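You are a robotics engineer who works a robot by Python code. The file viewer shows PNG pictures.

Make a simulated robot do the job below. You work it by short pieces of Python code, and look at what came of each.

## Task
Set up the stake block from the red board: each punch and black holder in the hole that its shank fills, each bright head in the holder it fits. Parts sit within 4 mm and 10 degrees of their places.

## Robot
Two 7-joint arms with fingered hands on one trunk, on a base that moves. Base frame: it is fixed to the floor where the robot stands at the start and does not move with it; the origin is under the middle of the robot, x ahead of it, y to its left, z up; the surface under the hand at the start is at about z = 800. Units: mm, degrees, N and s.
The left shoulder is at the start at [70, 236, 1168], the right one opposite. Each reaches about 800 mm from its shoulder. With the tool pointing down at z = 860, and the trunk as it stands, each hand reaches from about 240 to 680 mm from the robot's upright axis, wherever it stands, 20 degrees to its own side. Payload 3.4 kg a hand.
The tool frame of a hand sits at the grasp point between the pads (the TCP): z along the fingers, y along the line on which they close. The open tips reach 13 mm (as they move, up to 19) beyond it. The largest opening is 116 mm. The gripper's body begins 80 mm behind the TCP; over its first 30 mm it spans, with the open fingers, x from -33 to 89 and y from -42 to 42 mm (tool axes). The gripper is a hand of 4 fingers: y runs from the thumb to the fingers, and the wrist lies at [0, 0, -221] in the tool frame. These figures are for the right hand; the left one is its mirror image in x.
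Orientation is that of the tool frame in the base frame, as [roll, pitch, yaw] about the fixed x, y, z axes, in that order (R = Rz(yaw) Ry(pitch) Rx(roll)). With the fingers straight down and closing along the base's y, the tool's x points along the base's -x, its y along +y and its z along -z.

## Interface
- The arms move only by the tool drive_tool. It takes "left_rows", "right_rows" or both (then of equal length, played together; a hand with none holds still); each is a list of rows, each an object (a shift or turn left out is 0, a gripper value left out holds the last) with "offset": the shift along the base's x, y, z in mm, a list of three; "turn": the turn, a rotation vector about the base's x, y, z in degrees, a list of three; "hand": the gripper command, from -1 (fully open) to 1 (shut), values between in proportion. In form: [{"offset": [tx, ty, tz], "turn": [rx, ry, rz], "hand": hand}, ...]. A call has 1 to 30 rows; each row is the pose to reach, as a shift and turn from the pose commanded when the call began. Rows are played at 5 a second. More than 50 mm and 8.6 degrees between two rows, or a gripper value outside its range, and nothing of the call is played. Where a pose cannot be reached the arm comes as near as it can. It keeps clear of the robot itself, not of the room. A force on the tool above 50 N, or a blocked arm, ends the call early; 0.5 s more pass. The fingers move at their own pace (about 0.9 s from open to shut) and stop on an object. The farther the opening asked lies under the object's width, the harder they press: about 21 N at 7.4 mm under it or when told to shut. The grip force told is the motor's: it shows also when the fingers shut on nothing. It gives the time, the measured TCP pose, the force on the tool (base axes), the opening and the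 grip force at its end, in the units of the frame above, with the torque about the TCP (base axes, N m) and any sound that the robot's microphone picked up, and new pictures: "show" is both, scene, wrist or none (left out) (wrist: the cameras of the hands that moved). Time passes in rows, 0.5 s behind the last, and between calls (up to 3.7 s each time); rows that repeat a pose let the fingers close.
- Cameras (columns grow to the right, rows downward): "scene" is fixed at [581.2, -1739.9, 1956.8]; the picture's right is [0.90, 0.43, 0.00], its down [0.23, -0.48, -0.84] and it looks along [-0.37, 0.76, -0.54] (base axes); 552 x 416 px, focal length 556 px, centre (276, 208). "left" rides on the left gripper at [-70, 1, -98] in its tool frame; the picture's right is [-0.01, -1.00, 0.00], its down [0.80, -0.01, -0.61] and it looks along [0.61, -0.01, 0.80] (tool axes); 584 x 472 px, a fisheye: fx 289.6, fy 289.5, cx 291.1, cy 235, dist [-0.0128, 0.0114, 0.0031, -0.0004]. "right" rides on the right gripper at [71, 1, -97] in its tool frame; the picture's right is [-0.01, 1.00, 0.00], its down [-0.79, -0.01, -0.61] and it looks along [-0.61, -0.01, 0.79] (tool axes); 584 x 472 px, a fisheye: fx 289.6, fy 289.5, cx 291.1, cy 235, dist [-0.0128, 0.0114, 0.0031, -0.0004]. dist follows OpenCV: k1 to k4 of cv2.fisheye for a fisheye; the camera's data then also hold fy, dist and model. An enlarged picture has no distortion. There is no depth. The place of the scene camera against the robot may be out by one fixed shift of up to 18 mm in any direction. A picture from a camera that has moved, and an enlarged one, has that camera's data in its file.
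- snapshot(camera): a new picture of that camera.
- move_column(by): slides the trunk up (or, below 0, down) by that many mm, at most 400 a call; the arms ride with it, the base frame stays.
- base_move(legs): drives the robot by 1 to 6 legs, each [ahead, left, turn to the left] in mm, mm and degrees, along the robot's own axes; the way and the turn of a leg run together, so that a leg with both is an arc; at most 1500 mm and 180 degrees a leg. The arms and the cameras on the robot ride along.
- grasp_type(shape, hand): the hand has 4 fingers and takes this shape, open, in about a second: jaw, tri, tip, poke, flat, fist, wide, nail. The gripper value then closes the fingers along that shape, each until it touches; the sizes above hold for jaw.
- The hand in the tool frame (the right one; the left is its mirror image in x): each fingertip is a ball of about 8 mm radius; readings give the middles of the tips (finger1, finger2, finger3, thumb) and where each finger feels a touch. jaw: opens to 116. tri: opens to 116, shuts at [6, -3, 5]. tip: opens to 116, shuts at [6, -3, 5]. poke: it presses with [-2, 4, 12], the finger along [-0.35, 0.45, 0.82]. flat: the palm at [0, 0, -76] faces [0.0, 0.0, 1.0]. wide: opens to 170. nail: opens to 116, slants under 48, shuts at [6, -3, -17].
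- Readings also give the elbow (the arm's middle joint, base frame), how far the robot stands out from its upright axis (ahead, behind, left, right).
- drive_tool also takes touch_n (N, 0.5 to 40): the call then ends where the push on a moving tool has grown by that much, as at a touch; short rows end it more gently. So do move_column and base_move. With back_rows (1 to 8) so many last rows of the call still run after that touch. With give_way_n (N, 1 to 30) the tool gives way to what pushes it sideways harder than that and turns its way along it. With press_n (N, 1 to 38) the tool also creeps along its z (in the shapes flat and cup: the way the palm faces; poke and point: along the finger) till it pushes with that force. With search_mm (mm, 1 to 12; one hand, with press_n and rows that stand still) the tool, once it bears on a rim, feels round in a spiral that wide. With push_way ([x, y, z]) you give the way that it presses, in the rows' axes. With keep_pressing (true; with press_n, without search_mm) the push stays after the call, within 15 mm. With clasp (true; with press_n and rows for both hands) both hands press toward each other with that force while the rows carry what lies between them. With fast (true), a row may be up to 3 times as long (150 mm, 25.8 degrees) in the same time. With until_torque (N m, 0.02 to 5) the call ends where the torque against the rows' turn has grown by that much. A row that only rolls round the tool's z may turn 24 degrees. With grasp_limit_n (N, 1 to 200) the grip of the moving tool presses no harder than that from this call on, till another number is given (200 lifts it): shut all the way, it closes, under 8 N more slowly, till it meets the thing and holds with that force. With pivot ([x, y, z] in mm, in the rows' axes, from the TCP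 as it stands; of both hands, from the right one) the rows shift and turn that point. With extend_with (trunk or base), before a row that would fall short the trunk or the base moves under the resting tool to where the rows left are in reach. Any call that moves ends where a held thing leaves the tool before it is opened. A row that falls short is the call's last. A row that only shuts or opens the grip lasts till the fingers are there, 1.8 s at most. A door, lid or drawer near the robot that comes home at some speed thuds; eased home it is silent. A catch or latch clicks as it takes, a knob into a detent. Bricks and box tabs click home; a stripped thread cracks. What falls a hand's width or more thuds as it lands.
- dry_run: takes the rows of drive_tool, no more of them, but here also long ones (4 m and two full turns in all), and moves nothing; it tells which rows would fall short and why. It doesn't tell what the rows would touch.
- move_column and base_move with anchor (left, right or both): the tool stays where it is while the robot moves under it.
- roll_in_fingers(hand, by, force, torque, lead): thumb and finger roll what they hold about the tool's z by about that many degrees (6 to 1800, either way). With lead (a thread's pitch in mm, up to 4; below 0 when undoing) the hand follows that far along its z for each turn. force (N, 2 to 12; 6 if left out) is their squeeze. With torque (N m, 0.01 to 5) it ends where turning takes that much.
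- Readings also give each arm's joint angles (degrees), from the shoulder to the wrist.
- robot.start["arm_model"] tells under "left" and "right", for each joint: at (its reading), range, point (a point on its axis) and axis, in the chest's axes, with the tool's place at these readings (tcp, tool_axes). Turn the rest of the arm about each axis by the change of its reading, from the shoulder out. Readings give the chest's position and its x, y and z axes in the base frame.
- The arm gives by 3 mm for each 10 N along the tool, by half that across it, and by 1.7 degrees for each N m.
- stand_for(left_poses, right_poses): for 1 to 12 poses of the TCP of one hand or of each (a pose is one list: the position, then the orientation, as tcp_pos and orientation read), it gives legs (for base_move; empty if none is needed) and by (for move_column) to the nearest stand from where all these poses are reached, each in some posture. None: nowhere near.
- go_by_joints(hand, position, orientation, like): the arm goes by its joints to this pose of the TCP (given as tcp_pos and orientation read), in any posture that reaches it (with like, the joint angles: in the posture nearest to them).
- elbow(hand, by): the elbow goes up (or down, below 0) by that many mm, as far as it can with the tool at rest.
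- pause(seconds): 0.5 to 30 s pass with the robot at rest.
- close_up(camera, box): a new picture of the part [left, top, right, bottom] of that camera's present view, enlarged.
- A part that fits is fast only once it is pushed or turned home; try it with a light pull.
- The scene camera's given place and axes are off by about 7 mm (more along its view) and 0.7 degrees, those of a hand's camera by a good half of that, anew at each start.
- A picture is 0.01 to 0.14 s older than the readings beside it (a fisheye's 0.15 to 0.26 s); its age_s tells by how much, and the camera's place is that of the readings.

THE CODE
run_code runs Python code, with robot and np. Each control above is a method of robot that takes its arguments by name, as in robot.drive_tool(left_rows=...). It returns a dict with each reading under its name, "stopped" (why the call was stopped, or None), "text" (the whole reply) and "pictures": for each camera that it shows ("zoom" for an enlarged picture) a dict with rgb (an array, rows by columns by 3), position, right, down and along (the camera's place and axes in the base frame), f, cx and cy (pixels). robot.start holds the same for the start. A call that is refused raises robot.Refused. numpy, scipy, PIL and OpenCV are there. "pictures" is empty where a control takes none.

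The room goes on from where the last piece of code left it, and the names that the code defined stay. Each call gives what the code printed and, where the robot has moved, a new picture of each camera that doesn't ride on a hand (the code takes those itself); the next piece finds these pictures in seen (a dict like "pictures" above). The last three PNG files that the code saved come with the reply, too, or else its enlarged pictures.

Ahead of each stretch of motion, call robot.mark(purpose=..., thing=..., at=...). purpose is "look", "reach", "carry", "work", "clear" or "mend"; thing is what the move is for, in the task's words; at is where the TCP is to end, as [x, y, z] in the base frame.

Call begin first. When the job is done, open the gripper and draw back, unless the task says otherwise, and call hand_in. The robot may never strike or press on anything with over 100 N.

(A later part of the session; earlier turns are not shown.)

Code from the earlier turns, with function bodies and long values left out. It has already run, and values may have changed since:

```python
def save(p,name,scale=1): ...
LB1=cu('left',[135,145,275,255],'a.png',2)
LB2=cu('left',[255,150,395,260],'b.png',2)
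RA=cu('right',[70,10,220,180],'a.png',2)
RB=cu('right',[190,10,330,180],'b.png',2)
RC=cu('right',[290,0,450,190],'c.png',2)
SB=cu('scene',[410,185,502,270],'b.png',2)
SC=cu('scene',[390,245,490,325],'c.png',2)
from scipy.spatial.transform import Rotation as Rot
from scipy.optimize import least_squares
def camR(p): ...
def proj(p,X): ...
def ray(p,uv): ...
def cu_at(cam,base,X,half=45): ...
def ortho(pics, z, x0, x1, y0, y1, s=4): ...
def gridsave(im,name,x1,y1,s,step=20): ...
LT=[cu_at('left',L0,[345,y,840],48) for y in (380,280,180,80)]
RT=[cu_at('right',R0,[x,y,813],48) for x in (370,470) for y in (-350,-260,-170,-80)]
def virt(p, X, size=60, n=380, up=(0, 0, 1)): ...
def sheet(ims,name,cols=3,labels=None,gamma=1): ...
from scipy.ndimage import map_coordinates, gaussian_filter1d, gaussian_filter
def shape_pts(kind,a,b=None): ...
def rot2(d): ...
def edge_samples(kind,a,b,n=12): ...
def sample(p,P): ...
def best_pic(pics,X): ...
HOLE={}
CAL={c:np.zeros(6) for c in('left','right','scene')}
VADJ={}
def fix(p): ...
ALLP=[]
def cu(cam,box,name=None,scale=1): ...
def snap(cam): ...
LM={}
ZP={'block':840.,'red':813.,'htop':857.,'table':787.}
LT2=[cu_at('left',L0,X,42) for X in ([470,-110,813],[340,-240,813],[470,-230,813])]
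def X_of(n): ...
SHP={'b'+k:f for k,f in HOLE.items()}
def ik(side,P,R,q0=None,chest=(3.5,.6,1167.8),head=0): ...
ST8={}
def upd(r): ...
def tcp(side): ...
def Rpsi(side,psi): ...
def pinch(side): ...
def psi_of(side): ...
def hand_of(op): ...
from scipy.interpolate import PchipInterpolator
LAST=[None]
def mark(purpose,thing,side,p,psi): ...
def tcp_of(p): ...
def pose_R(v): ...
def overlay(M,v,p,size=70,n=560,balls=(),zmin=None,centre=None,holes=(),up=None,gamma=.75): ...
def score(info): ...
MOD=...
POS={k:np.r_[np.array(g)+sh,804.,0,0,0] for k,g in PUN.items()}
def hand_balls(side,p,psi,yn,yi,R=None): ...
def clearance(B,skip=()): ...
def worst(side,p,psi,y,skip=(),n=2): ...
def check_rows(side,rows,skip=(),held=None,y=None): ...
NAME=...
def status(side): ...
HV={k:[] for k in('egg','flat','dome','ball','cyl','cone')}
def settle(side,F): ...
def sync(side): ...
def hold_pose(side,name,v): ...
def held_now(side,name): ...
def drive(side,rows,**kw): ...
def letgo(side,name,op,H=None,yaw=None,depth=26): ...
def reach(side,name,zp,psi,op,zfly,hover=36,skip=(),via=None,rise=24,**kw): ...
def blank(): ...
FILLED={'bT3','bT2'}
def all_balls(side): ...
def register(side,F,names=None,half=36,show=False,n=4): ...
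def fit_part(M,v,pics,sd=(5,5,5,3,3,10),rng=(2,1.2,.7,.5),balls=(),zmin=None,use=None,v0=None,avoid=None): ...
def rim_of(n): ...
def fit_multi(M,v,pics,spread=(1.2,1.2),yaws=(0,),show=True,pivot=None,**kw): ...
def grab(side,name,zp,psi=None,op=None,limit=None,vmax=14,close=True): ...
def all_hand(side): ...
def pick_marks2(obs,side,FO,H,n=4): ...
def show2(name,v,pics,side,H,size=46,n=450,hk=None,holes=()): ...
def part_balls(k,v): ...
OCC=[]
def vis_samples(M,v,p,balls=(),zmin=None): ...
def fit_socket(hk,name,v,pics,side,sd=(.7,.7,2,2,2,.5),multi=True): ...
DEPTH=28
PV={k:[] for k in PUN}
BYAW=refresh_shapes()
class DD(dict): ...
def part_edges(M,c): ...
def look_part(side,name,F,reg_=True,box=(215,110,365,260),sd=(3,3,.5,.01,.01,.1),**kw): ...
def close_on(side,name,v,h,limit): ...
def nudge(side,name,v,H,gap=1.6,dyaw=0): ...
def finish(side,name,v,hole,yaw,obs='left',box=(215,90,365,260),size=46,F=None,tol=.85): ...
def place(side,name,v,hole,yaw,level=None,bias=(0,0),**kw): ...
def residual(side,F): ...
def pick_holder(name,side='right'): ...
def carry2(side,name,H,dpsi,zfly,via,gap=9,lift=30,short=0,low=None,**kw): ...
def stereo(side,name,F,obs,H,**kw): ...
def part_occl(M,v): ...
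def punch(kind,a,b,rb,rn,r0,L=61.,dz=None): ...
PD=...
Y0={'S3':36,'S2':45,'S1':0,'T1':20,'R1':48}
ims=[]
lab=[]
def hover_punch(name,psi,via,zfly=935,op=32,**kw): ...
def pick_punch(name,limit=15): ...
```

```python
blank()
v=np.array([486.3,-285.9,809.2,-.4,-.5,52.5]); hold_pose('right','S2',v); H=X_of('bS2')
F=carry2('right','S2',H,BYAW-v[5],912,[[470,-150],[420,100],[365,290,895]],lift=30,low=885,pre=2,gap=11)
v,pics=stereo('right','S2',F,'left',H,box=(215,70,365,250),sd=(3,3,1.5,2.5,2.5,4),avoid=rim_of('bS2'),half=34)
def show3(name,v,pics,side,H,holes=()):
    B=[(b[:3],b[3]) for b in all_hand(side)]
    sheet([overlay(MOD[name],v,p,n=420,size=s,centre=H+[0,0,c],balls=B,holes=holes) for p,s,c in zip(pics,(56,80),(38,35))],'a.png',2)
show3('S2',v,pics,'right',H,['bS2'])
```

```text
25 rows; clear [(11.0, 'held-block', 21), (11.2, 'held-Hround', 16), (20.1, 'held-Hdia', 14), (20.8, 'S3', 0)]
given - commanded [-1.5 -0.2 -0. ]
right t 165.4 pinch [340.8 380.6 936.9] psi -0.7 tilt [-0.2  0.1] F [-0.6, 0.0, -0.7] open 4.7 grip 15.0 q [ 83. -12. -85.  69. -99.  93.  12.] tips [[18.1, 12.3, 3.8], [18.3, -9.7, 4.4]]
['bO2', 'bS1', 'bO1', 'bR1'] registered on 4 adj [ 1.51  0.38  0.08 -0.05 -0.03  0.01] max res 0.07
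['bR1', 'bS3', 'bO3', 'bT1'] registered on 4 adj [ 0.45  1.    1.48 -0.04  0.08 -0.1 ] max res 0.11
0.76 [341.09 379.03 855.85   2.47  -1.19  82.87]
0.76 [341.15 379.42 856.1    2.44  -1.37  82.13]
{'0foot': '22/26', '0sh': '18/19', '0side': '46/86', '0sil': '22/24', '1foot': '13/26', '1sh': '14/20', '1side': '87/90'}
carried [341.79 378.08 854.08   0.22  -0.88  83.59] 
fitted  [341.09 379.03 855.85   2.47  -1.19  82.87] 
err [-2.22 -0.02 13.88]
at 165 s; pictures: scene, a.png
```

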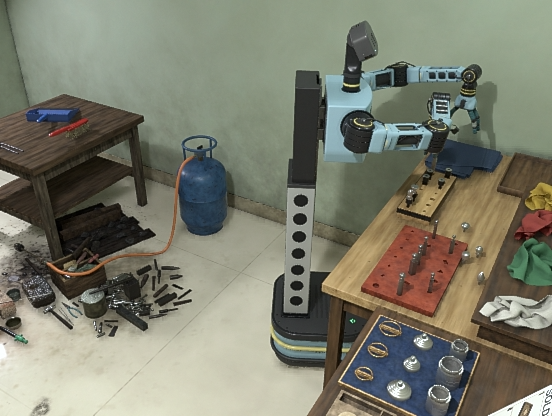

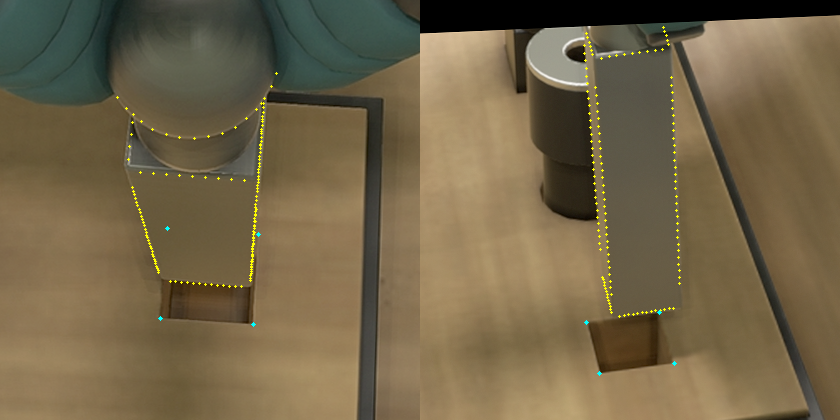

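```python
blank()
B=[(b[:3],b[3]) for b in all_hand('right')]; res=[]
for L in(59,60,61,62,63):
    M=punch(*PD['S2'],L=L); u=v.copy(); u[2]+=61-L; w,_,info=fit_part(M,u,pics,sd=(2,2,2,2,2,3),balls=B,rng=(1,.6,.4),avoid=rim_of('bS2')); res.append((score(info),L,w))
    with np.printoptions(precision=2): print(L,'%.2f'%score(info),w,info['0foot'],info['1foot'],info['0sh'],info['1sh'])
```

```text
59 0.74 [341.28 378.98 857.8    2.32  -1.17  82.93] 24/26 4/26 19/19 15/21
60 0.74 [341.19 378.99 856.93   2.41  -1.17  82.86] 23/26 3/26 19/19 16/20
61 0.77 [341.08 379.03 855.85   2.48  -1.2   82.87] 22/26 13/26 18/19 14/20
62 0.73 [341.   379.04 855.11   2.57  -1.19  82.89] 18/26 16/26 18/19 14/19
63 0.67 [340.89 379.01 854.97   2.78  -1.15  82.89] 21/26 17/26 18/19 12/18
at 165 s; pictures: a.png
```

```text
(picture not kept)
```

```python
blank()
for k in PD:
    MOD[k]=punch(*PD[k],L=61.5)
    if k!='S2': POS[k][2]-=.5
v=np.array([341.05,379.03,855.45,2.5,-1.2,82.9]); PB=(215,70,365,250)
v,d=place('right','S2',v,'bS2',BYAW,box=PB,size=40)
```

```text
given - commanded [-1.9 -1.2 -0.2]
right t 166.8 pinch [339.1 381.2 925.9] psi 0.4 tilt [ 2.6 -1. ] F [-1.0, -1.3, -2.1] open 4.7 grip 14.9 q [  83.  -14.  -87.   68. -100.   93.   13.] tips [[18.1, 12.3, 3.8], [18.3, -9.7, 4.4]]
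['bO2', 'bS1', 'bO1', 'bR1'] registered on 4 adj [ 1.38  1.2  -2.13 -0.04  0.04  0.  ] max res 0.05
['bR1', 'bS3', 'bO3', 'bT1'] registered on 4 adj [ 1.65  0.93  0.18  0.01 -0.02 -0.02] max res 0.07
0.61 {'0foot': '1/26', '0sh': '13/20', '0side': '38/87', '0sil': '23/24', '1foot': '10/26', '1sh': '16/22', '1side': '80/90', '1sil': '0/2'}
carried [344.01 378.13 846.83  -0.32  -0.04  84.  ] 
fitted  [344.   378.33 846.61  -0.28  -0.27  83.68] 
err [ 0.68 -0.72  4.64]
given - commanded [-1.  -1.5  0.9]
right t 167.6 pinch [339.3 381.6 923.8] psi 0.4 tilt [ 2.5 -1.1] F [0.8, -0.5, -1.9] open 4.7 grip 15.0 q [  83.  -14.  -87.   68. -101.   93.   13.] tips [[18.1, 12.3, 3.8], [18.3, -9.7, 4.4]]
['bO2', 'bS1', 'bO1', 'bR1'] registered on 4 adj [ 1.7   1.07 -0.71 -0.02  0.   -0.02] max res 0.06
['bR1', 'bS3', 'bO3', 'bT1'] registered on 4 adj [ 1.65  0.87  0.07  0.01 -0.03 -0.02] max res 0.09
0.67 {'0foot': '20/26', '0sh': '9/20', '0side': '37/87', '0sil': '22/23', '1foot': '18/26', '1sh': '15/23', '1side': '77/90', '1sil': '0/2'}
carried [343.39 378.43 843.33  -0.21  -0.22  83.67] 
fitted  [343.48 378.7  843.29  -0.24  -0.55  83.42] 
err [ 0.17 -0.35  1.33]
clear [(14.0, 'Hround', 13)]
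STOP: stopped in row 13 (right hand): the force on the tool changed by as much as was asked; the
right t 170.7 pinch [340.4 384.2 893.7] psi 0.4 tilt [ 2.1 -1.4] F [0.2, -0.1, -0.4] open 4.8 grip 15.0 q [  80.  -14.  -90.   65. -102.   90.   11.] tips [[18.1, 12.3, 3.8], [19.3, -8.6, 3.9]]
rows 14 foot [344.4 382.5 811.9   0.2  -0.2  83.4] depth 30.0
SEATED
at 171 s; pictures: scene, a.png
```

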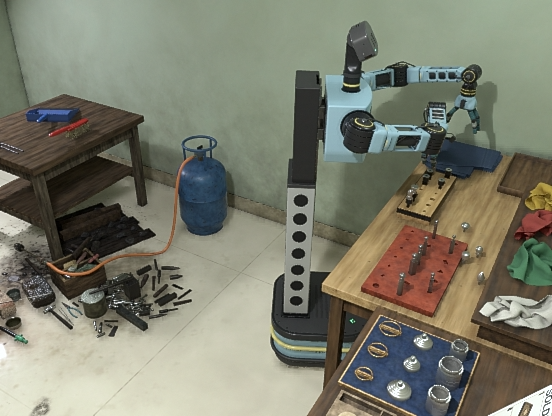

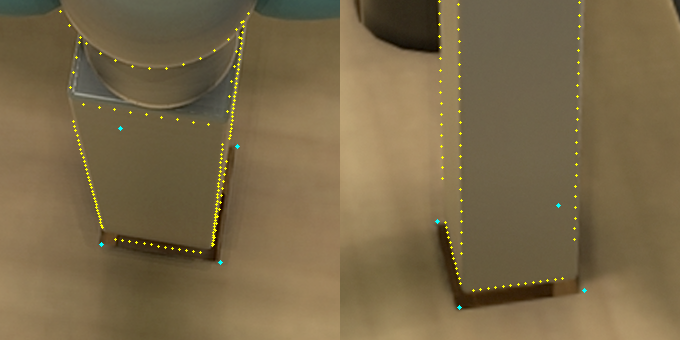

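```python
blank()
def pick_punch(name,limit=15,comp=(0,-1.2)):
    M=MOD[name]; rnd=M['kind']=='round'; sv=POS[name].copy(); POS[name][:2]+=comp
    try: F=grab('right',name,POS[name][2]+M['zc']+4.5,limit=limit)
    finally: POS[name]=sv
    register('right',F,half=28); Z=cu('right',[215,80,365,250]); B=[(b[:3],b[3]) for b in all_hand('right')]
    v=fit_multi(M,POS[name],[Z],sd=(.5,.5,.7,1.5,1.5,.01 if rnd else 3),spread=(.6,.6),balls=B,zmin=ZP['red']+1); hold_pose('right',name,v)
    P,R=tcp('right'); c=v[:3]+pose_R(v)@[0,0,M['zc']]; print('ball in tool frame',R.T@(c-P)); assert ST8['right_gripper_force']>4
    return F,v
def add_red(name):
    M=MOD[name]; f=HOLE[name]; n='r'+name; i,j=dict(O1=(1,0),T1=(1,2),O2=(1,3),S3=(1,4),O3=(1,6),R1=(2,1),S2=(2,4),S1=(2,5))[name]
    r0=X_of('rhT'); ev=(X_of('rO4')-r0)/6; eu=(X_of('rR2')-r0)/2; X=r0+i*eu+j*ev
    SHP[n]=dict(kind=f['kind'],a=f['a']+(.9 if f['kind']=='tri' else .5),b=None if f['b'] is None else f['b']+.5,yaw=RY[name]); LM[n]=[X[0],X[1],'red']
RY={k:POS[k][5] for k in PD}; RY['S2']=50.3; add_red('S2')
def carry_punch(name,dpsi,via,low=885):
    hole='b'+name; H=X_of(hole); rnd=MOD[name]['kind']=='round'
    F=carry2('right',name,H,dpsi,912,via,lift=28,low=low,pre=2,gap=10); add_red(name)
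    v,pics=stereo('right',name,F,'left',H,box=PB,sd=(3,3,1.2,2.5,2.5,.01 if rnd else 4),avoid=rim_of(hole),half=34); show3(name,v,pics,'right',H,[hole]); return F,v
F=letgo('right','S2',32,X_of('bS2'),BYAW,DEPTH)
F,v=hover_punch('O2',-12,[[390,130],[425,-100]],zfly=942)
F,v=pick_punch('O2')
F,v=carry_punch('O2',12,[[425,-100],[420,100],[408,250,895]])
```

```text
given - commanded [ 0.  -0.1  0.3]
right t 171.9 pinch [340.4 384.2 894. ] psi 0.3 tilt [ 2.1 -1.4] F [1.0, -0.2, 0.0] open 32.2 grip 0.0 q [  80.  -14.  -90.   65. -102.   90.   11.] tips [[19.0, 24.4, 4.9], [18.8, -24.1, 4.6]]
pick [(9.1, 'S3'), (13.8, 'T1')]
21 rows; clear [(3.3, 'S2', 0), (17.7, 'O2', 19), (28.4, 'flat', 6), (36.2, 'T1', 12)]
given - commanded [-0.9  0.2  0.3]
right t 177.2 pinch [ 415.1 -220.3  916.7] psi -11.9 tilt [ 0.1 -0.3] F [1.0, -0.1, -0.7] open 33.1 grip 0.1 q [ 74. 119. -86. 134. -91.  77. -41.] tips [[18.7, 23.8, 3.6], [18.8, -24.1, 4.6]]
['rhO', 'rhS', 'rR3', 'rT3'] registered on 4 adj [ 1.49  0.03 -1.09  0.03  0.02 -0.  ] max res 0.06
0.94 [ 416.87 -220.55  808.47   -0.37    0.15   -0.02]
{'0sil': '104/111'}
before [ 416.1 -220.6  808.3    0.1    0.2   -0. ]
clear [(8.6, 'S3', 3)]
given - commanded [ 0.1 -0.1  0.1]
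right t 180.5 pinch [ 417.  -220.2  891.7] psi -11.9 tilt [-0.2  0.1] F [0.8, -0.7, -0.7] open 6.8 grip 16.0 q [ 72. 118. -89. 133. -94.  74. -40.] tips [[19.1, 14.0, 4.2], [18.9, -11.3, 4.3]]
['right_touch: [[18.8, 9.7, 3.4], -, -, [17.8, -6.7, 2.5]]']
['rhO', 'rR3', 'rhS', 'rT3'] registered on 4 adj [ 0.94  1.01 -0.87 -0.   -0.03 -0.02] max res 0.05
0.86 [ 416.73 -220.96  808.81   -0.65   -1.01   -0.02]
{'0sil': '79/92'}
ball in tool frame [18.6  1.5  4.3]
22 rows; clear [(9.3, 'held-Hdia', 13), (9.5, 'held-T1', 3), (10.0, 'held-block', 18), (15.5, 'S3', 0)]
given - commanded [-1.3 -2.1  0.9]
right t 185.9 pinch [398.5 321.6 935.7] psi 0.1 tilt [ 0.3 -0.1] F [0.2, -0.8, -1.1] open 7.0 grip 15.0 q [ 83.   2. -84.  80. -99.  94.   8.] tips [[19.1, 14.0, 4.2], [18.9, -11.3, 4.3]]
['bO1', 'bS3', 'bO3', 'bT1'] registered on 4 adj [ 0.4   0.76  0.09 -0.01 -0.04  0.07] max res 0.06
[] registered on 0 adj [0. 0. 0. 0. 0. 0.] max res 0.00
0.62 [397.15 320.63 850.85  -0.37  -0.98  11.89]
0.61 [397.16 321.02 850.88  -0.28  -0.82  11.89]
{'0foot': '11/17', '0sil': '66/107', '1foot': '1/9', '1sil': '58/86'}
carried [398.75 321.05 851.99  -1.    -0.91  11.89] 
fitted  [397.15 320.63 850.85  -0.37  -0.98  11.89] 
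err [-2.39 -2.22  8.89]
at 186 s; pictures: scene, a.png
```

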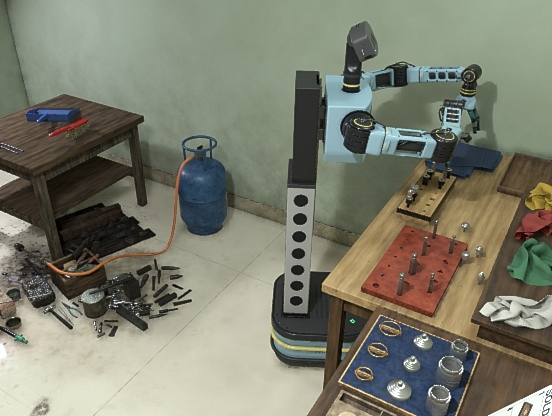

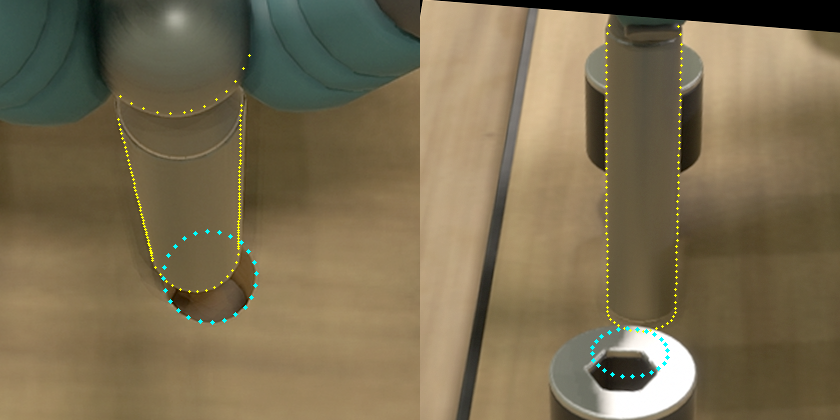

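```python
def find_edges(p,S,N,sign,r):
    ts=np.arange(-r-.5,r+.51,.05); P=S[:,None,:]+ts[None,:,None]*N[:,None,:]; I=sample(p,P); ok=~np.isnan(I).any(1); I=np.nan_to_num(I)
    D=sign*gaussian_filter1d(I,5,axis=1,order=1,mode='nearest')*20; D[:,:10]=0;D[:,-10:]=0; k=D.argmax(1); return ts[k],D.max(1)*ok
def outline_samples(o,step=2.):
    S=[];N=[]; P=shape_pts('rect',o[3],o[4])@rot2(o[2]).T+o[:2]
    for p_,q_ in zip(P,np.roll(P,-1,0)):
        L=np.linalg.norm(q_-p_); d=(q_-p_)/L
        for t_ in np.linspace(.01,.99,int((360 if L>200 else 120)/step)): S.append([*(p_+t_*(q_-p_)),ZP['block']]); N.append([d[1],-d[0],0])
    return np.array(S),np.array(N)
OUT=np.r_[np.mean([X_of('b'+k)[:2] for k in HOLE],0),BYAW,352.,123.]
for r_ in(4,1.5,.8):
    S,N=outline_samples(OUT); E=[];W=[];I=[]
    for p_ in LT+[LB1,LB2]:
        t_,w_=find_edges(p_,S,N,-1,r_); k=w_>1.5; E+=list((S+t_[:,None]*N)[k]); I+=list(np.where(k)[0])
    E=np.array(E);I=np.array(I)
    def res(o): S,N=outline_samples(o); return ((E-S[I])*N[I]).sum(1)
    s_=least_squares(res,OUT,loss='cauchy',f_scale=.2); OUT=s_.x
with np.printoptions(precision=2): print(OUT,len(E),np.median(np.abs(s_.fun)),[np.round(np.median(s_.fun[(I>=a)&(I<b)]),2) for a,b in((0,180),(180,240),(240,420),(420,480))])
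def blocked(P,c,B):
    d=c-P; D=np.linalg.norm(d,axis=1); d/=D[:,None]; B=B[B[:,2]+B[:,3]>P[:,2].min()+1]
    t=np.clip(np.einsum('nbk,nk->nb',B[None,:,:3]-P[:,None],d),0,D[:,None]); return (np.linalg.norm(P[:,None]+t[...,None]*d[:,None]-B[None,:,:3],axis=2)<B[None,:,3]+1.5).any(1)
LASTADJ={}
def register2(cam,F,side,near,n=3,half=30,show=True,prior=None):
    B=np.r_[all_balls(side),all_hand(cam)] if cam!=side else all_balls(side)
    if prior is not None:
        VADJ[F['vid']]=prior.copy()
        for p in ALLP:
            if p['vid']==F['vid']: fix(p)
    inview=lambda uv:(uv[:,0]>12)&(uv[:,0]<572)&(uv[:,1]>10)&(uv[:,1]<395)&(np.hypot(uv[:,0]-291,uv[:,1]-235)<315)
    items=[]
    for k in SHP:
        if k[0] not in'br' or k in FILLED: continue
        f=SHP[k]; X=X_of(k); S,N=edge_samples(f['kind'],f['a'],f['b']); Rm=rot2(f['yaw']); S=np.c_[S@Rm.T+X[:2],np.full(len(S),X[2])]; N=np.c_[N@Rm.T,np.zeros(len(N))]
        ok=inview(proj(F,S))&~blocked(S,F['position'],B); d=X-F['position']
        if ok.mean()>.6 and -d[2]/np.linalg.norm(d)>.33: items.append((np.linalg.norm(X[:2]-near[:2]),k,X,S[ok],N[ok],1))
    items=sorted(items,key=lambda a:a[0])[:n]
    S,N=outline_samples(OUT); ok=inview(proj(F,S))&~blocked(S,F['position'],B)&(np.linalg.norm(S[:,:2]-near[:2],axis=1)<260); d=S-F['position']; ok&=-d[:,2]/np.linalg.norm(d,axis=1)>.33
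    uv=proj(F,S); left=ok.copy(); cnt=0
    for a,b in((180,240),(420,480),(0,180),(240,420)):
        i=np.where(left)[0]; i=i[(i>=a)&(i<b)]
        if len(i)<10: continue
        j=i[np.argmin(np.linalg.norm(S[i,:2]-near[:2],axis=1))]; i2=i[np.abs(uv[i]-uv[j]).max(1)<1.7*half]; c=S[i2].mean(0); sel=ok&(np.abs(uv-proj(F,c)[0]).max(1)<half)
        if sel.sum()>=8: items.append((0,'edge',c,S[sel],N[sel],-1)); left&=~sel
    pics=[cu_at(cam,F,it[2],half+4) for it in items]; a0=VADJ.get(F['vid'],np.zeros(6)).copy(); mean=prior if prior is not None else np.zeros(6); sg=np.array([1.]*3+[.1]*3) if prior is not None else np.array([2.]*3+[.12]*3); a=a0
    for r in(4,1.5,.7):
        Dd=[];SS=[];NN=[];WW=[]
        for it,p in zip(items,pics):
            S,N=it[3],it[4]
            if r>2:
                g=np.arange(-4,4.01,.5); G=np.array(np.meshgrid(g,g)).reshape(2,-1).T; Q=S[None]+np.c_[G,np.zeros(len(G))][:,None]
                sc=np.nan_to_num(np.clip(it[5]*(sample(p,Q+.7*N)-sample(p,Q-.7*N)),-2,3)).mean(1)-.01*np.linalg.norm(G,axis=1); S1=S+np.r_[G[sc.argmax()],0]; t,w=find_edges(p,S1,N,it[5],.8)
            else: S1=S; t,w=find_edges(p,S,N,it[5],r)
            k=w>.6
            if k.sum()<5: continue
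            Dd.append(ray(p,proj(p,(S1+t[:,None]*N)[k]))@camR(p)); SS.append(S[k]); NN.append(N[k]); WW.append(np.full(k.sum(),np.sqrt(6/k.sum())/.15))
        if not Dd: print('nothing to register on'); return
        Dd,SS,NN,WW=map(np.concatenate,(Dd,SS,NN,WW))
        def raw(a):
            c=CAL[cam]+a; R=F['R0']@Rot.from_rotvec(np.radians(c[3:])).as_matrix(); P=F['pos0']+F['R0']@c[:3]; d=Dd@R.T; X=P+d*((SS[:,2]-P[2])/d[:,2])[:,None]; return ((X-SS)*NN).sum(1)
        def res(a): e=raw(a); return np.r_[np.sign(e)*.25*np.sqrt(np.log1p((e/.25)**2))*WW,(a-mean)/sg]
        s=least_squares(res,a); a=s.x; VADJ[F['vid']]=a
        for p in ALLP:
            if p['vid']==F['vid']: fix(p)
    LASTADJ[cam]=a.copy(); e=np.abs(raw(a))
    if show:
        with np.printoptions(precision=2): print(cam,'on',[it[1] for it in items],'adj',a,'inliers %.2f'%(e<.25).mean(),'sd',np.sqrt(np.diag(np.linalg.inv(s.jac.T@s.jac)))[:3])
    if cam==side: settle(side,F)
LASTADJ['left']=np.array([1.3,1.,.5,0,0,-.05])
def stereo(side,name,F,obs,H,box=(215,110,365,260),half=28,sd=(2,2,.8,2,2,1.5),avoid=None,multi=True,**kw):
    POS[name]=held_now(side,name); register2(side,F,side,H); Z=cu(side,box); v0=held_now(side,name); POS[name]=v0; pics=[Z]
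    if obs:
        FO=snap(obs); register2(obs,FO,side,H,half=24,prior=LASTADJ[obs]); pics.append(cu_at(obs,FO,v0[:3]+[0,0,12 if name in HV else 25],half))
    B=[(b[:3],b[3]) for b in all_hand(side)]
    OCC[:]=[part_occl(MOD[k],w) for k,w in POS.items() if k!=name and 20<np.linalg.norm(w[:2]-H[:2])<170]
    try:
        if multi: v=fit_multi(MOD[name],v0,pics,sd=sd,balls=B,spread=(1,1),avoid=avoid)
        else: v,_,info=fit_part(MOD[name],v0,pics,sd=sd,balls=B,rng=(.8,.5,.4),avoid=avoid); print('%.2f'%score(info),info)
    finally: OCC[:]=[]
    with np.printoptions(precision=2): print('carried',v0,'\nfitted ',v,'\nerr',v[:3]-H)
    return v,pics
for k in('O1','O2','O3'): MOD[k]['rings']=[(61.5,MOD[k]['a']/2)]
v,pics=stereo('right','O2',F,'left',X_of('bO2'),box=PB,sd=(3,3,1.2,2.5,2.5,.01),avoid=rim_of('bO2'),half=34); show3('O2',v,pics,'right',X_of('bO2'),['bO2'])
```

```text
[358.38 227.02  83.92 349.33 123.85] 1136 0.0513992964362464 [np.float64(-0.02), np.float64(0.0), np.float64(0.0), np.float64(0.0)]
right on ['bO1', 'bS3', 'bO3', 'edge', 'edge', 'edge'] adj [ 0.62  1.01 -0.67 -0.04 -0.17  0.  ] inliers 1.00 sd [0.24 0.3  0.12]
left on ['bR1', 'edge', 'edge', 'edge'] adj [ 0.84  1.45  0.41  0.04  0.04 -0.11] inliers 0.99 sd [0.47 0.21 0.3 ]
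0.77 [398.11 320.94 854.46  -0.13  -0.79  11.86]
0.77 [398.21 320.97 854.95  -0.25  -0.97  11.86]
{'0foot': '16/17', '0ring': '23/28', '0sil': '90/108', '1foot': '5/18', '1ring': '21/29', '1sil': '66/87'}
carried [398.93 321.31 852.76  -0.97  -1.05  11.86] 
fitted  [398.11 320.94 854.46  -0.13  -0.79  11.86] 
err [-1.43 -1.91 12.49]
at 186 s; pictures: a.png
```

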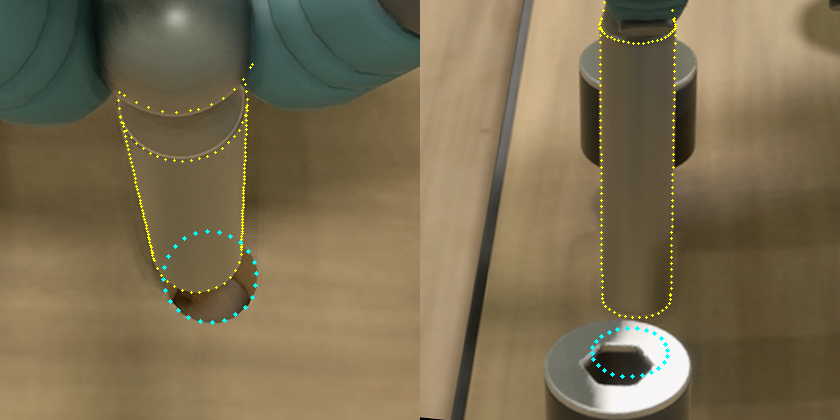

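```python
blank()
v,d=place('right','O2',v,'bO2',0,box=PB,size=40)
```

```text
given - commanded [-1.  -1.7  1. ]
right t 187.3 pinch [400.3 323.8 925.9] psi -0.0 tilt [ 0.3 -0.1] F [-0.1, -0.4, 0.1] open 7.0 grip 15.0 q [ 82.   2. -85.  79. -99.  93.   8.] tips [[19.1, 14.0, 4.2], [18.9, -11.3, 4.3]]
right on ['bO1', 'bS3', 'bO3', 'edge', 'edge', 'edge'] adj [ 1.29  1.49 -2.17 -0.02 -0.1  -0.02] inliers 1.00 sd [0.22 0.29 0.11]
left on ['edge', 'edge', 'edge'] adj [ 0.76  1.51  0.49  0.04  0.04 -0.1 ] inliers 1.00 sd [0.5  0.47 0.33]
0.75 {'0foot': '17/17', '0ring': '17/28', '0sil': '107/107', '1ring': '15/29', '1sil': '43/83'}
carried [400.45 322.38 846.14  -0.13  -0.82  11.83] 
fitted  [400.47 322.57 845.9    0.04  -1.1   11.83] 
err [ 0.93 -0.28  3.94]
given - commanded [-0.7 -1.   0.1]
right t 188.1 pinch [399.6 324.9 922.7] psi -0.0 tilt [ 0.3 -0.1] F [0.0, 0.4, -1.0] open 7.0 grip 14.8 q [ 82.   2. -85.  79. -99.  93.   8.] tips [[19.1, 14.0, 4.2], [18.9, -11.3, 4.3]]
right on ['bO1', 'bS3', 'bO3', 'edge', 'edge', 'edge'] adj [ 1.7   1.49 -1.82  0.01 -0.13 -0.03] inliers 0.99 sd [0.22 0.29 0.11]
left on ['edge', 'edge', 'edge'] adj [ 0.77  1.4   0.46  0.04  0.05 -0.1 ] inliers 1.00 sd [0.5  0.47 0.33]
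0.78 {'0foot': '17/17', '0ring': '16/28', '0sil': '105/106', '1ring': '13/29', '1sil': '51/79'}
carried [399.61 323.22 842.33   0.05  -1.05  11.82] 
fitted  [399.53 323.13 842.25   0.06  -1.01  11.82] 
err [-0.01  0.28  0.29]
clear [(7.3, 'Hround', 13)]
STOP: stopped in row 14 (right hand): the force on the tool changed by as much as was asked; the
right t 191.5 pinch [400.  327.  895.2] psi -0.1 tilt [ 0.5 -1.1] F [0.4, 0.2, 0.5] open 7.2 grip 14.4 q [  80.    1.  -87.   76. -101.   91.    7.] tips [[19.1, 14.0, 4.2], [18.9, -11.3, 4.3]]
rows 14 foot [400.4 325.2 812.4  -0.2   0.   11.8] depth 29.6
SEATED
at 192 s; pictures: scene, a.png
```

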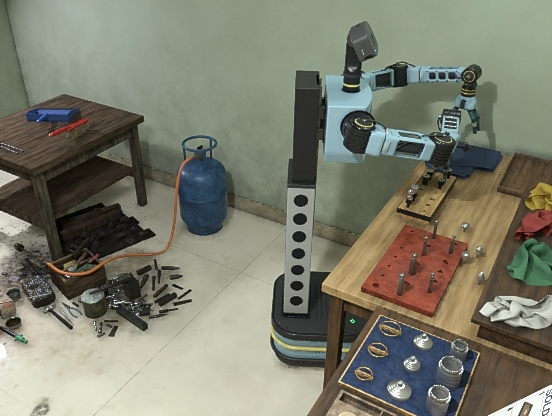

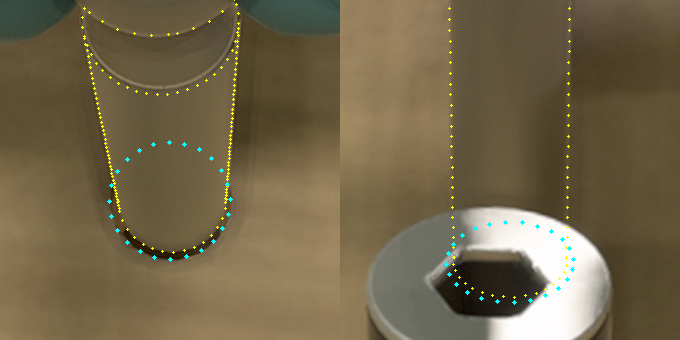

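```python
blank()
def nudge(side,name,v,H,dyaw=0):
    hold_pose(side,name,v); P0,R0=tcp(side); foot=np.array(v[:3]); r=Rot.from_euler('z',dyaw,degrees=True); dz=-np.clip(foot[2]-H[2]-3.2,.2,3); rows=[]
    for kz in(.5,1,1):
        p=np.r_[H[:2],foot[2]+dz*kz]+r.as_matrix()@(P0-foot); rows.append(dict(offset=[float(x) for x in p-P0],turn=[0,0,float(dyaw)]))
    drive(side,rows); F=sync(side); status(side); return F
def status(side):
    P,R=tcp(side)
    with np.printoptions(precision=1): print(side[0],'t',ST8['time_s'],'pinch',pinch(side),'psi %.1f'%psi_of(side),'F',ST8[side+'_contact_force'],'grip',ST8[side+'_gripper_force'],'q',np.round(ST8[side+'_joint angles']).astype(int),'y',[t[1] for t in ST8[side+'_fingertips'][::3]])
    for l in LAST[0]['text'].split('\n'):
        if 'sound' in l or 'heard' in l or 'thud' in l: print(l)
def sync(side):
    F=snap(side); P,R=tcp_of(F); ST8[side+'_tcp_pos']=list(P); ST8[side+'_orientation']=list(Rot.from_matrix(R).as_euler('xyz',degrees=True)); return F
F=letgo('right','O2',30,X_of('bO2'),0,DEPTH)
F,v=hover_punch('S1',0,[[430,80],[470,-200]],zfly=942,op=30)
F,v=pick_punch('S1',comp=(0,-1.5))
F,v=carry_punch('S1',BYAW-90-v[5],[[468,-200],[430,30],[365,185,905]],low=885)
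```

```text
r t 192.8 pinch [399.9 326.9 894.9] psi -0.1 F [0.6, -0.3, -0.1] grip 0.1 q [  80    1  -87   76 -101   91    7] y [23.3, -22.5]
pick [(25.7, 'S3'), (30.1, 'O3')]
22 rows; clear [(3.1, 'O2', 0), (18.6, 'S1', 20), (36.0, 'T1', 11), (36.2, 'S3', 13)]
r t 198.1 pinch [ 479.4 -342.9  916.2] psi -0.1 F [-0.4, 0.1, 0.7] grip 0.1 q [ 75 115 -87 104 -86  79 -79] y [22.9, -22.5]
['rS2', 'rS4', 'rT2', 'rhR'] registered on 4 adj [ 1.52  0.41 -0.14  0.04  0.02  0.06] max res 0.21
0.94 [ 479.1  -343.22  808.85    0.15    0.07    0.87]
0.85 [ 479.61 -343.61  808.82   -0.2     0.21    4.4 ]
{'0sh': '15/16', '0side': '53/58', '0sil': '35/35'}
before [ 479.2 -343.1  808.5    0.    -0.2    3.2]
clear [(26.8, 'S3', 3), (34.9, 'O3', 1)]
r t 201.4 pinch [ 479.  -342.8  889.9] psi -0.1 F [0.1, -0.2, 0.5] grip 9.2 q [ 74 114 -90 104 -87  74 -79] y [12.5, -10.2]
['right_touch: [[20.5, 6.5, 3.4], -, -, [20.2, -4.5, 2.4]]']
['rS2', 'rT2', 'rhR', 'rR3'] registered on 4 adj [ 0.89  1.5  -0.75  0.01 -0.08 -0.03] max res 0.05
0.78 [ 479.57 -343.    810.11    0.76   -1.37    0.65]
0.77 [ 479.49 -343.03  810.13    0.82   -1.37    1.03]
{'0sh': '16/17', '0side': '37/56', '0sil': '22/23'}
ball in tool frame [21.4  1.3  2.8]
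24 rows; clear [(10.0, 'held-block', 20), (21.5, 'held-O1', 8), (31.8, 'S3', 0), (40.9, 'held-T1', 6)]
STOP: stopped in row 18 (right hand): the held thing left the tool; the commanded pose is now th
r t 205.3 pinch [385.9 149.6 988. ] psi -6.0 F [1.2, -0.5, 0.8] grip 15.0 q [ 82  35 -75 121 -91 102  22] y [7.0, -5.1]
right on ['bO1', 'bS3', 'bO3', 'edge', 'edge', 'edge', 'edge'] adj [-0.06  2.71  1.   -0.04 -0.23  0.03] inliers 0.98 sd [0.18 0.39 0.14]
left on ['bR1', 'bS3', 'bO3', 'edge', 'edge', 'edge', 'edge'] adj [ 0.24  2.6   0.49  0.19 -0.12 -0.05] inliers 0.84 sd [0.39 0.18 0.31]
0.07 [384.3  149.51 908.46   1.28  -0.2   -5.01]
0.06 [383.23 149.94 908.58   1.92  -0.17 -10.8 ]
{'0foot': '0/12', '0sh': '1/15', '0side': '2/60', '0sil': '4/7', '1foot': '5/25', '1sh': '0/21', '1side': '4/90', '1sil': '0/16'}
carried [384.91 149.73 907.52   0.34  -0.69  -5.44] 
fitted  [384.3  149.51 908.46   1.28  -0.2   -5.01] 
err [ 56.78 -80.58  66.5 ]
at 206 s; pictures: scene, a.png
```

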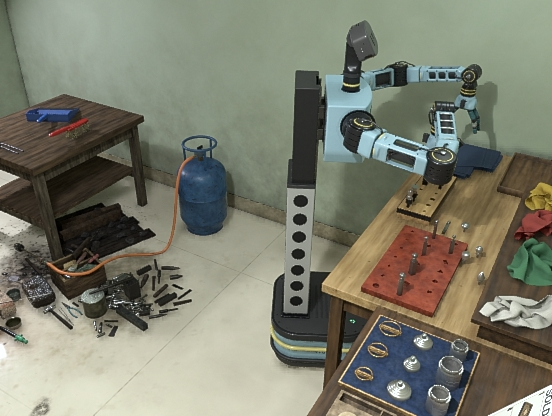

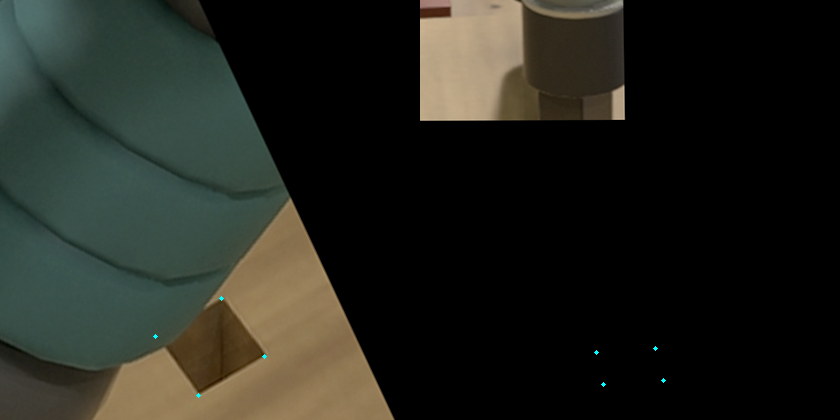

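```python
print(LAST[0]['stopped']); print([l for l in LAST[0]['text'].split('\n') if not l.startswith(('left_','right_'))])
F=snap('right'); save(F,'a.png',1.4); z=cu('scene',[385,170,495,275],'b.png',2)
```

```text
stopped in row 18 (right hand): the held thing left the tool; the commanded pose is now the measured one
['time_s: 205.3', "right joints allow a turn about the tool's z of: [150.0, -190.0]", 'trunk travel left (down, up): [-682.0, 258.0]', 'robot x, y, heading: [-9.4, 91.0, 21.8]', 'stands out: [633.0, 263.0, 480.0, 439.0]', 'chest position: [-6.2, 91.2, 1174.8]', 'chest axes: [[0.9293, 0.3693, -0.0027], [-0.3693, 0.9293, 0.0012], [0.0029, -0.0001, 1.0]]', 'stopped in row 18 (right hand): the held thing left the tool; the commanded pose is now the measured one']
at 206 s; pictures: a.png, b.png
```

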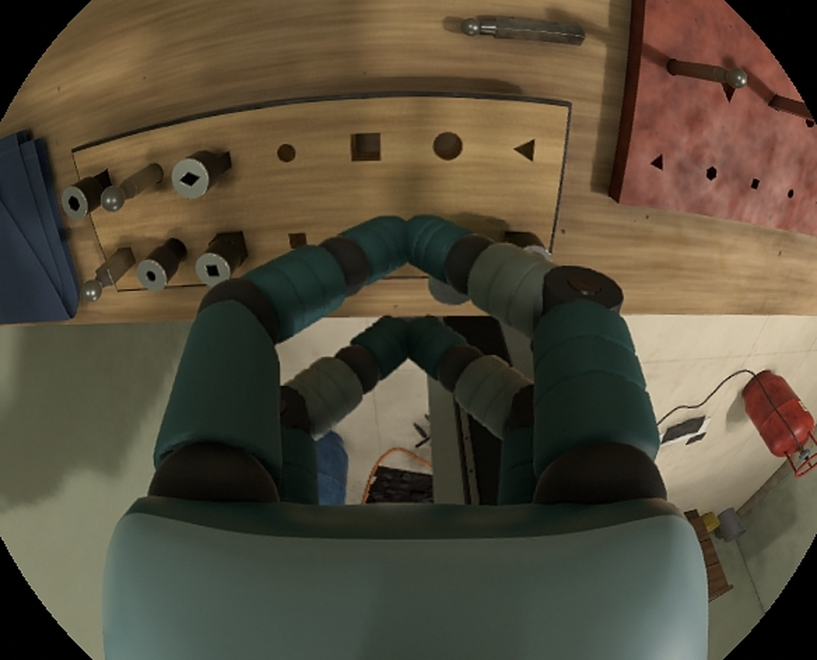

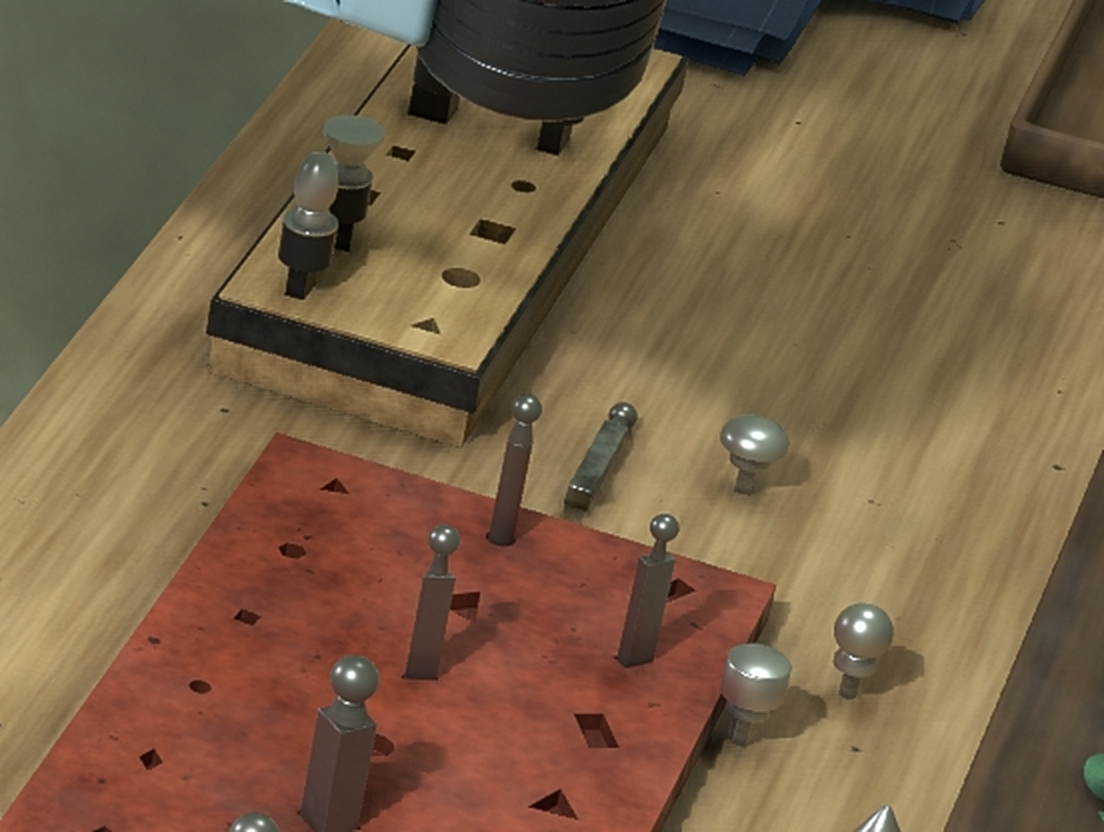

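```python
blank()
mark('mend',NAME['S1'],'right',[455,70,810],0)
r=upd(robot.pause(seconds=1.0)); LAST[0]=r; F=sync('right'); status('right'); print([l for l in r['text'].split('\n') if not l.startswith(('left_','right_'))][-2:])
POS['S1']=np.r_[900,900,0,0,0,0]
register2('right',F,'right',np.array([400,100,800]))
save(F,'a.png',1.2); z=cu('scene',[410,200,480,255],'b.png',1.6)
```

```text
r t 206.5 pinch [384.5 150.6 989.2] psi -6.2 F [-0.6, -0.5, 0.4] grip 15.4 q [ 82  36 -75 121 -91 103  22] y [7.0, -5.1]
['chest position: [-7.6, 93.2, 1175.9]', 'chest axes: [[0.9294, 0.3692, -0.003], [-0.3692, 0.9294, -0.0004], [0.0027, 0.0015, 1.0]]']
right on ['bO3', 'bT1', 'bS3', 'edge', 'edge'] adj [ 1.74 -0.71 -0.31 -0.02  0.03 -0.04] inliers 0.98 sd [0.5  0.47 0.31]
at 207 s; pictures: scene, a.png, b.png
```

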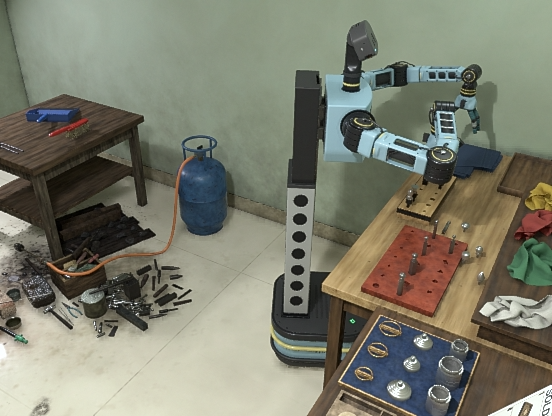

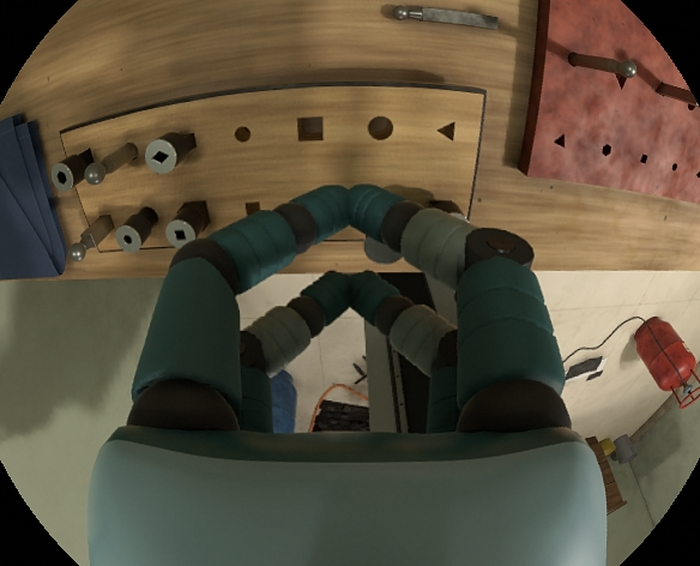

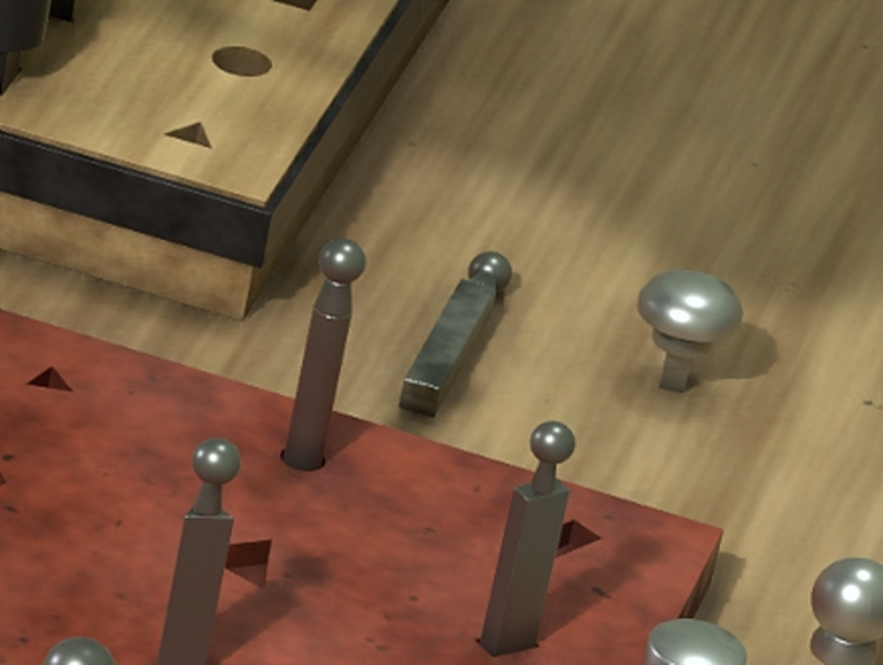

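```python
zt=ZP['table']
zl=cu('right',[310,0,430,60])
im=ortho([zl,F],zt+10.5,400,520,-30,130,5); gridsave(im,'a.png',520,130,5,10)
c=OUT[:2]; print('block far edge x at y=50,100,150:',[round(c[0]+64.4/np.sin(np.radians(OUT[2]))+(y-c[1])/np.tan(np.radians(OUT[2])),1) for y in(50,100,150)], 'end corner',c+rot2(OUT[2])@[-177.2,-64.4])
zd=cu('scene',[452,207,476,231]); HV['dome'].append(zd)
sheet([virt(zd,POS['dome'][:3]+[0,0,18],50,400)['rgb']],'b.png',1)
```

```text
block far edge x at y=50,100,150: [np.float64(404.3), np.float64(409.6), np.float64(414.9)] end corner [403.6  44. ]
at 207 s; pictures: a.png, b.png
```

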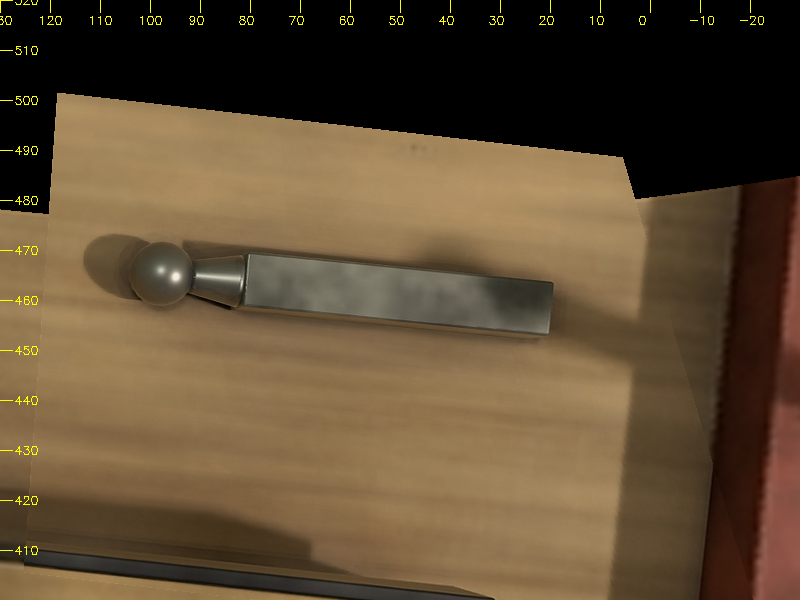

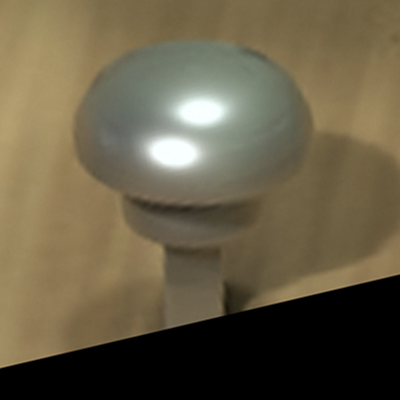

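```python
blank()
LA=84.7; la=np.array([np.cos(np.radians(LA)),np.sin(np.radians(LA)),0]); FOOT=np.array([458.4,19.7,zt+5.3])
def Rtilt(psi,a):
    """hand with its camera toward psi, fingers tilted by a toward psi (a<0: away from it)"""
    ax=np.array([np.sin(np.radians(psi)),-np.cos(np.radians(psi)),0]); return Rot.from_rotvec(ax*np.radians(a)).as_matrix()@Rpsi('right',psi)
Rg=Rtilt(LA,-45); Rp=Rtilt(BYAW-90,45); print(Rg.round(2),Rp.round(2))
TIP=np.array([19,0,5.])
def tip_now(): P,R=tcp('right'); return P+R@TIP
def plan6(way,Rs,vmax=40,wmax=8,op=None,drop=0,rspan=(0,1)):
    from scipy.spatial.transform import Slerp
    P0,R0=tcp('right'); W=np.array([tip_now()]+[np.array(w,float) for w in way]); L=np.r_[0,np.cumsum(np.maximum(np.linalg.norm(np.diff(W,axis=0),axis=1),1e-3)**.7)]; L/=L[-1]
    f=PchipInterpolator(L,W); RR=Rot.from_matrix([R0]+list(Rs)); a=np.r_[0,np.cumsum([(RR[i+1]*RR[i].inv()).magnitude()+1e-6 for i in range(len(Rs))])]; sl=Slerp(a/a[-1],RR)
    ss=np.linspace(0,1,300); k=np.clip((ss-rspan[0])/(rspan[1]-rspan[0]),0,1); k=.6*k+.4*k*k*(3-2*k); Rr=sl(k); Pt=f(ss)-Rr.apply(TIP)
    cost=np.r_[0,np.cumsum(np.maximum(np.linalg.norm(np.diff(Pt,axis=0),axis=1)/vmax,np.degrees(np.diff(k)*a[-1])/wmax)+1e-9)]; T=cost[-1]; N=max(2,int(np.ceil(T+1.5)))
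    t=np.linspace(0,N,1000); rr=min(N-T,2.5,N/2); vv=np.minimum(1,np.minimum(t,N-t)/rr+1e-6); c=np.cumsum(vv); c=(c-c[0])/(c[-1]-c[0])*T; rows=[]
    for i in range(1,N+1):
        s=np.interp(np.interp(i,t,c),cost,ss); R=sl(np.interp(s,ss,k)); p=f(s)-R.apply(TIP)
        row=dict(offset=[float(x) for x in p-P0],turn=[float(x) for x in np.degrees((R*Rot.from_matrix(R0).inv()).as_rotvec())])
        if op is not None: row['hand']=hand_of(op)
        rows.append(row)
    l=rows[-1]
    if drop:
        for q in(.35,.65,.87,1,1): rows.append(dict(l,offset=[l['offset'][0],l['offset'][1],l['offset'][2]-drop*q]))
    return rows
GP=FOOT+56*la; GP[2]=zt+9.2
def clr(tip,R,yn,yi,skip=('S1',)):
    B=hand_balls('right',tip-R@[0,0,5],0,yn,yi,R); c=clearance(B,skip); return sorted([(round(v,1),k) for k,v in c.items()])[:4]
print('pick',clr(GP,Rg,15.5,15.5),clr(GP,Rg,10,5))
PP=X_of('bS1')+[0,0,56-20]; print('place',clr(PP,Rp,16,16),clr(PP,Rp,10,5))
ch=ST8['chest position']
for nm,tp,R in(('pick',GP,Rg),('pre',GP+[0,0,50],Rg),('place',PP,Rp),('hover',PP+[0,0,45],Rp)):
    print(nm,ik('right',tp-R@TIP,R,ST8['right_joint angles'],chest=ch,head=21.8))
rows=plan6([[440,95,930],GP+[0,0,52]],[Rg],op=16,drop=12); print(len(rows),check_rows('right',rows,('S1',)))
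rr=rows+[dict(rows[-1],offset=list(np.array(rows[-1]['offset'])-[0,0,40]))]; print(robot.dry_run(right_rows=rr)['text'][:500])
```

```text
[[ 0.1  1.  -0.1]
 [ 0.7 -0.1 -0.7]
 [-0.7  0.  -0.7]] [[ 0.7 -0.1  0.7]
 [-0.1 -1.  -0.1]
 [ 0.7  0.  -0.7]]
pick [(1.2, 'table'), (2.2, 'block'), (7.0, 'dome'), (62.2, 'red')] [(3.3, 'table'), (5.0, 'block'), (8.4, 'dome'), (64.8, 'red')]
place [(1.1, 'block'), (7.5, 'Hsq'), (35.5, 'flat'), (41.5, 'Htri')] [(3.3, 'block'), (11.3, 'Hsq'), (38.2, 'flat'), (43.8, 'Htri')]
pick (array([  75.2,   15.6, -105.3,   70.3, -101.2,  112.3,  -94.7]), np.float64(0.0005907564588110648))
pre (array([  85.1,   17.2, -110.1,   76.9,  -91.6,  113. ,  -92.5]), np.float64(0.00028255313634224923))
place (array([  78.4,   -5.7, -111.8,  109.3, -132.5,  113. ,   55.7]), np.float64(0.0001250668515179916))
hover (array([  87.6,   -6.2, -108.5,  113.3, -122.8,  113. ,   57.5]), np.float64(0.00012513844491364543))
19 [(19.9, 'block', 17), (68.1, 'flat', 3)]
every row is in reach
right fingertips at the last pose, as now bent (base frame): [[469.0, 75.0, 808.0], [466.0, 48.0, 834.0], [455.0, 49.0, 834.0], [458.0, 77.0, 809.0]]
at 207 s; pictures: scene, a.png
```

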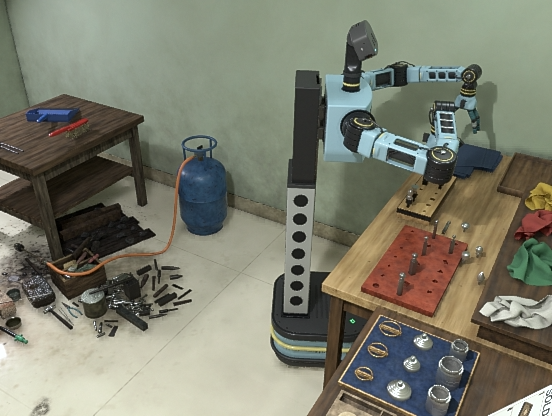

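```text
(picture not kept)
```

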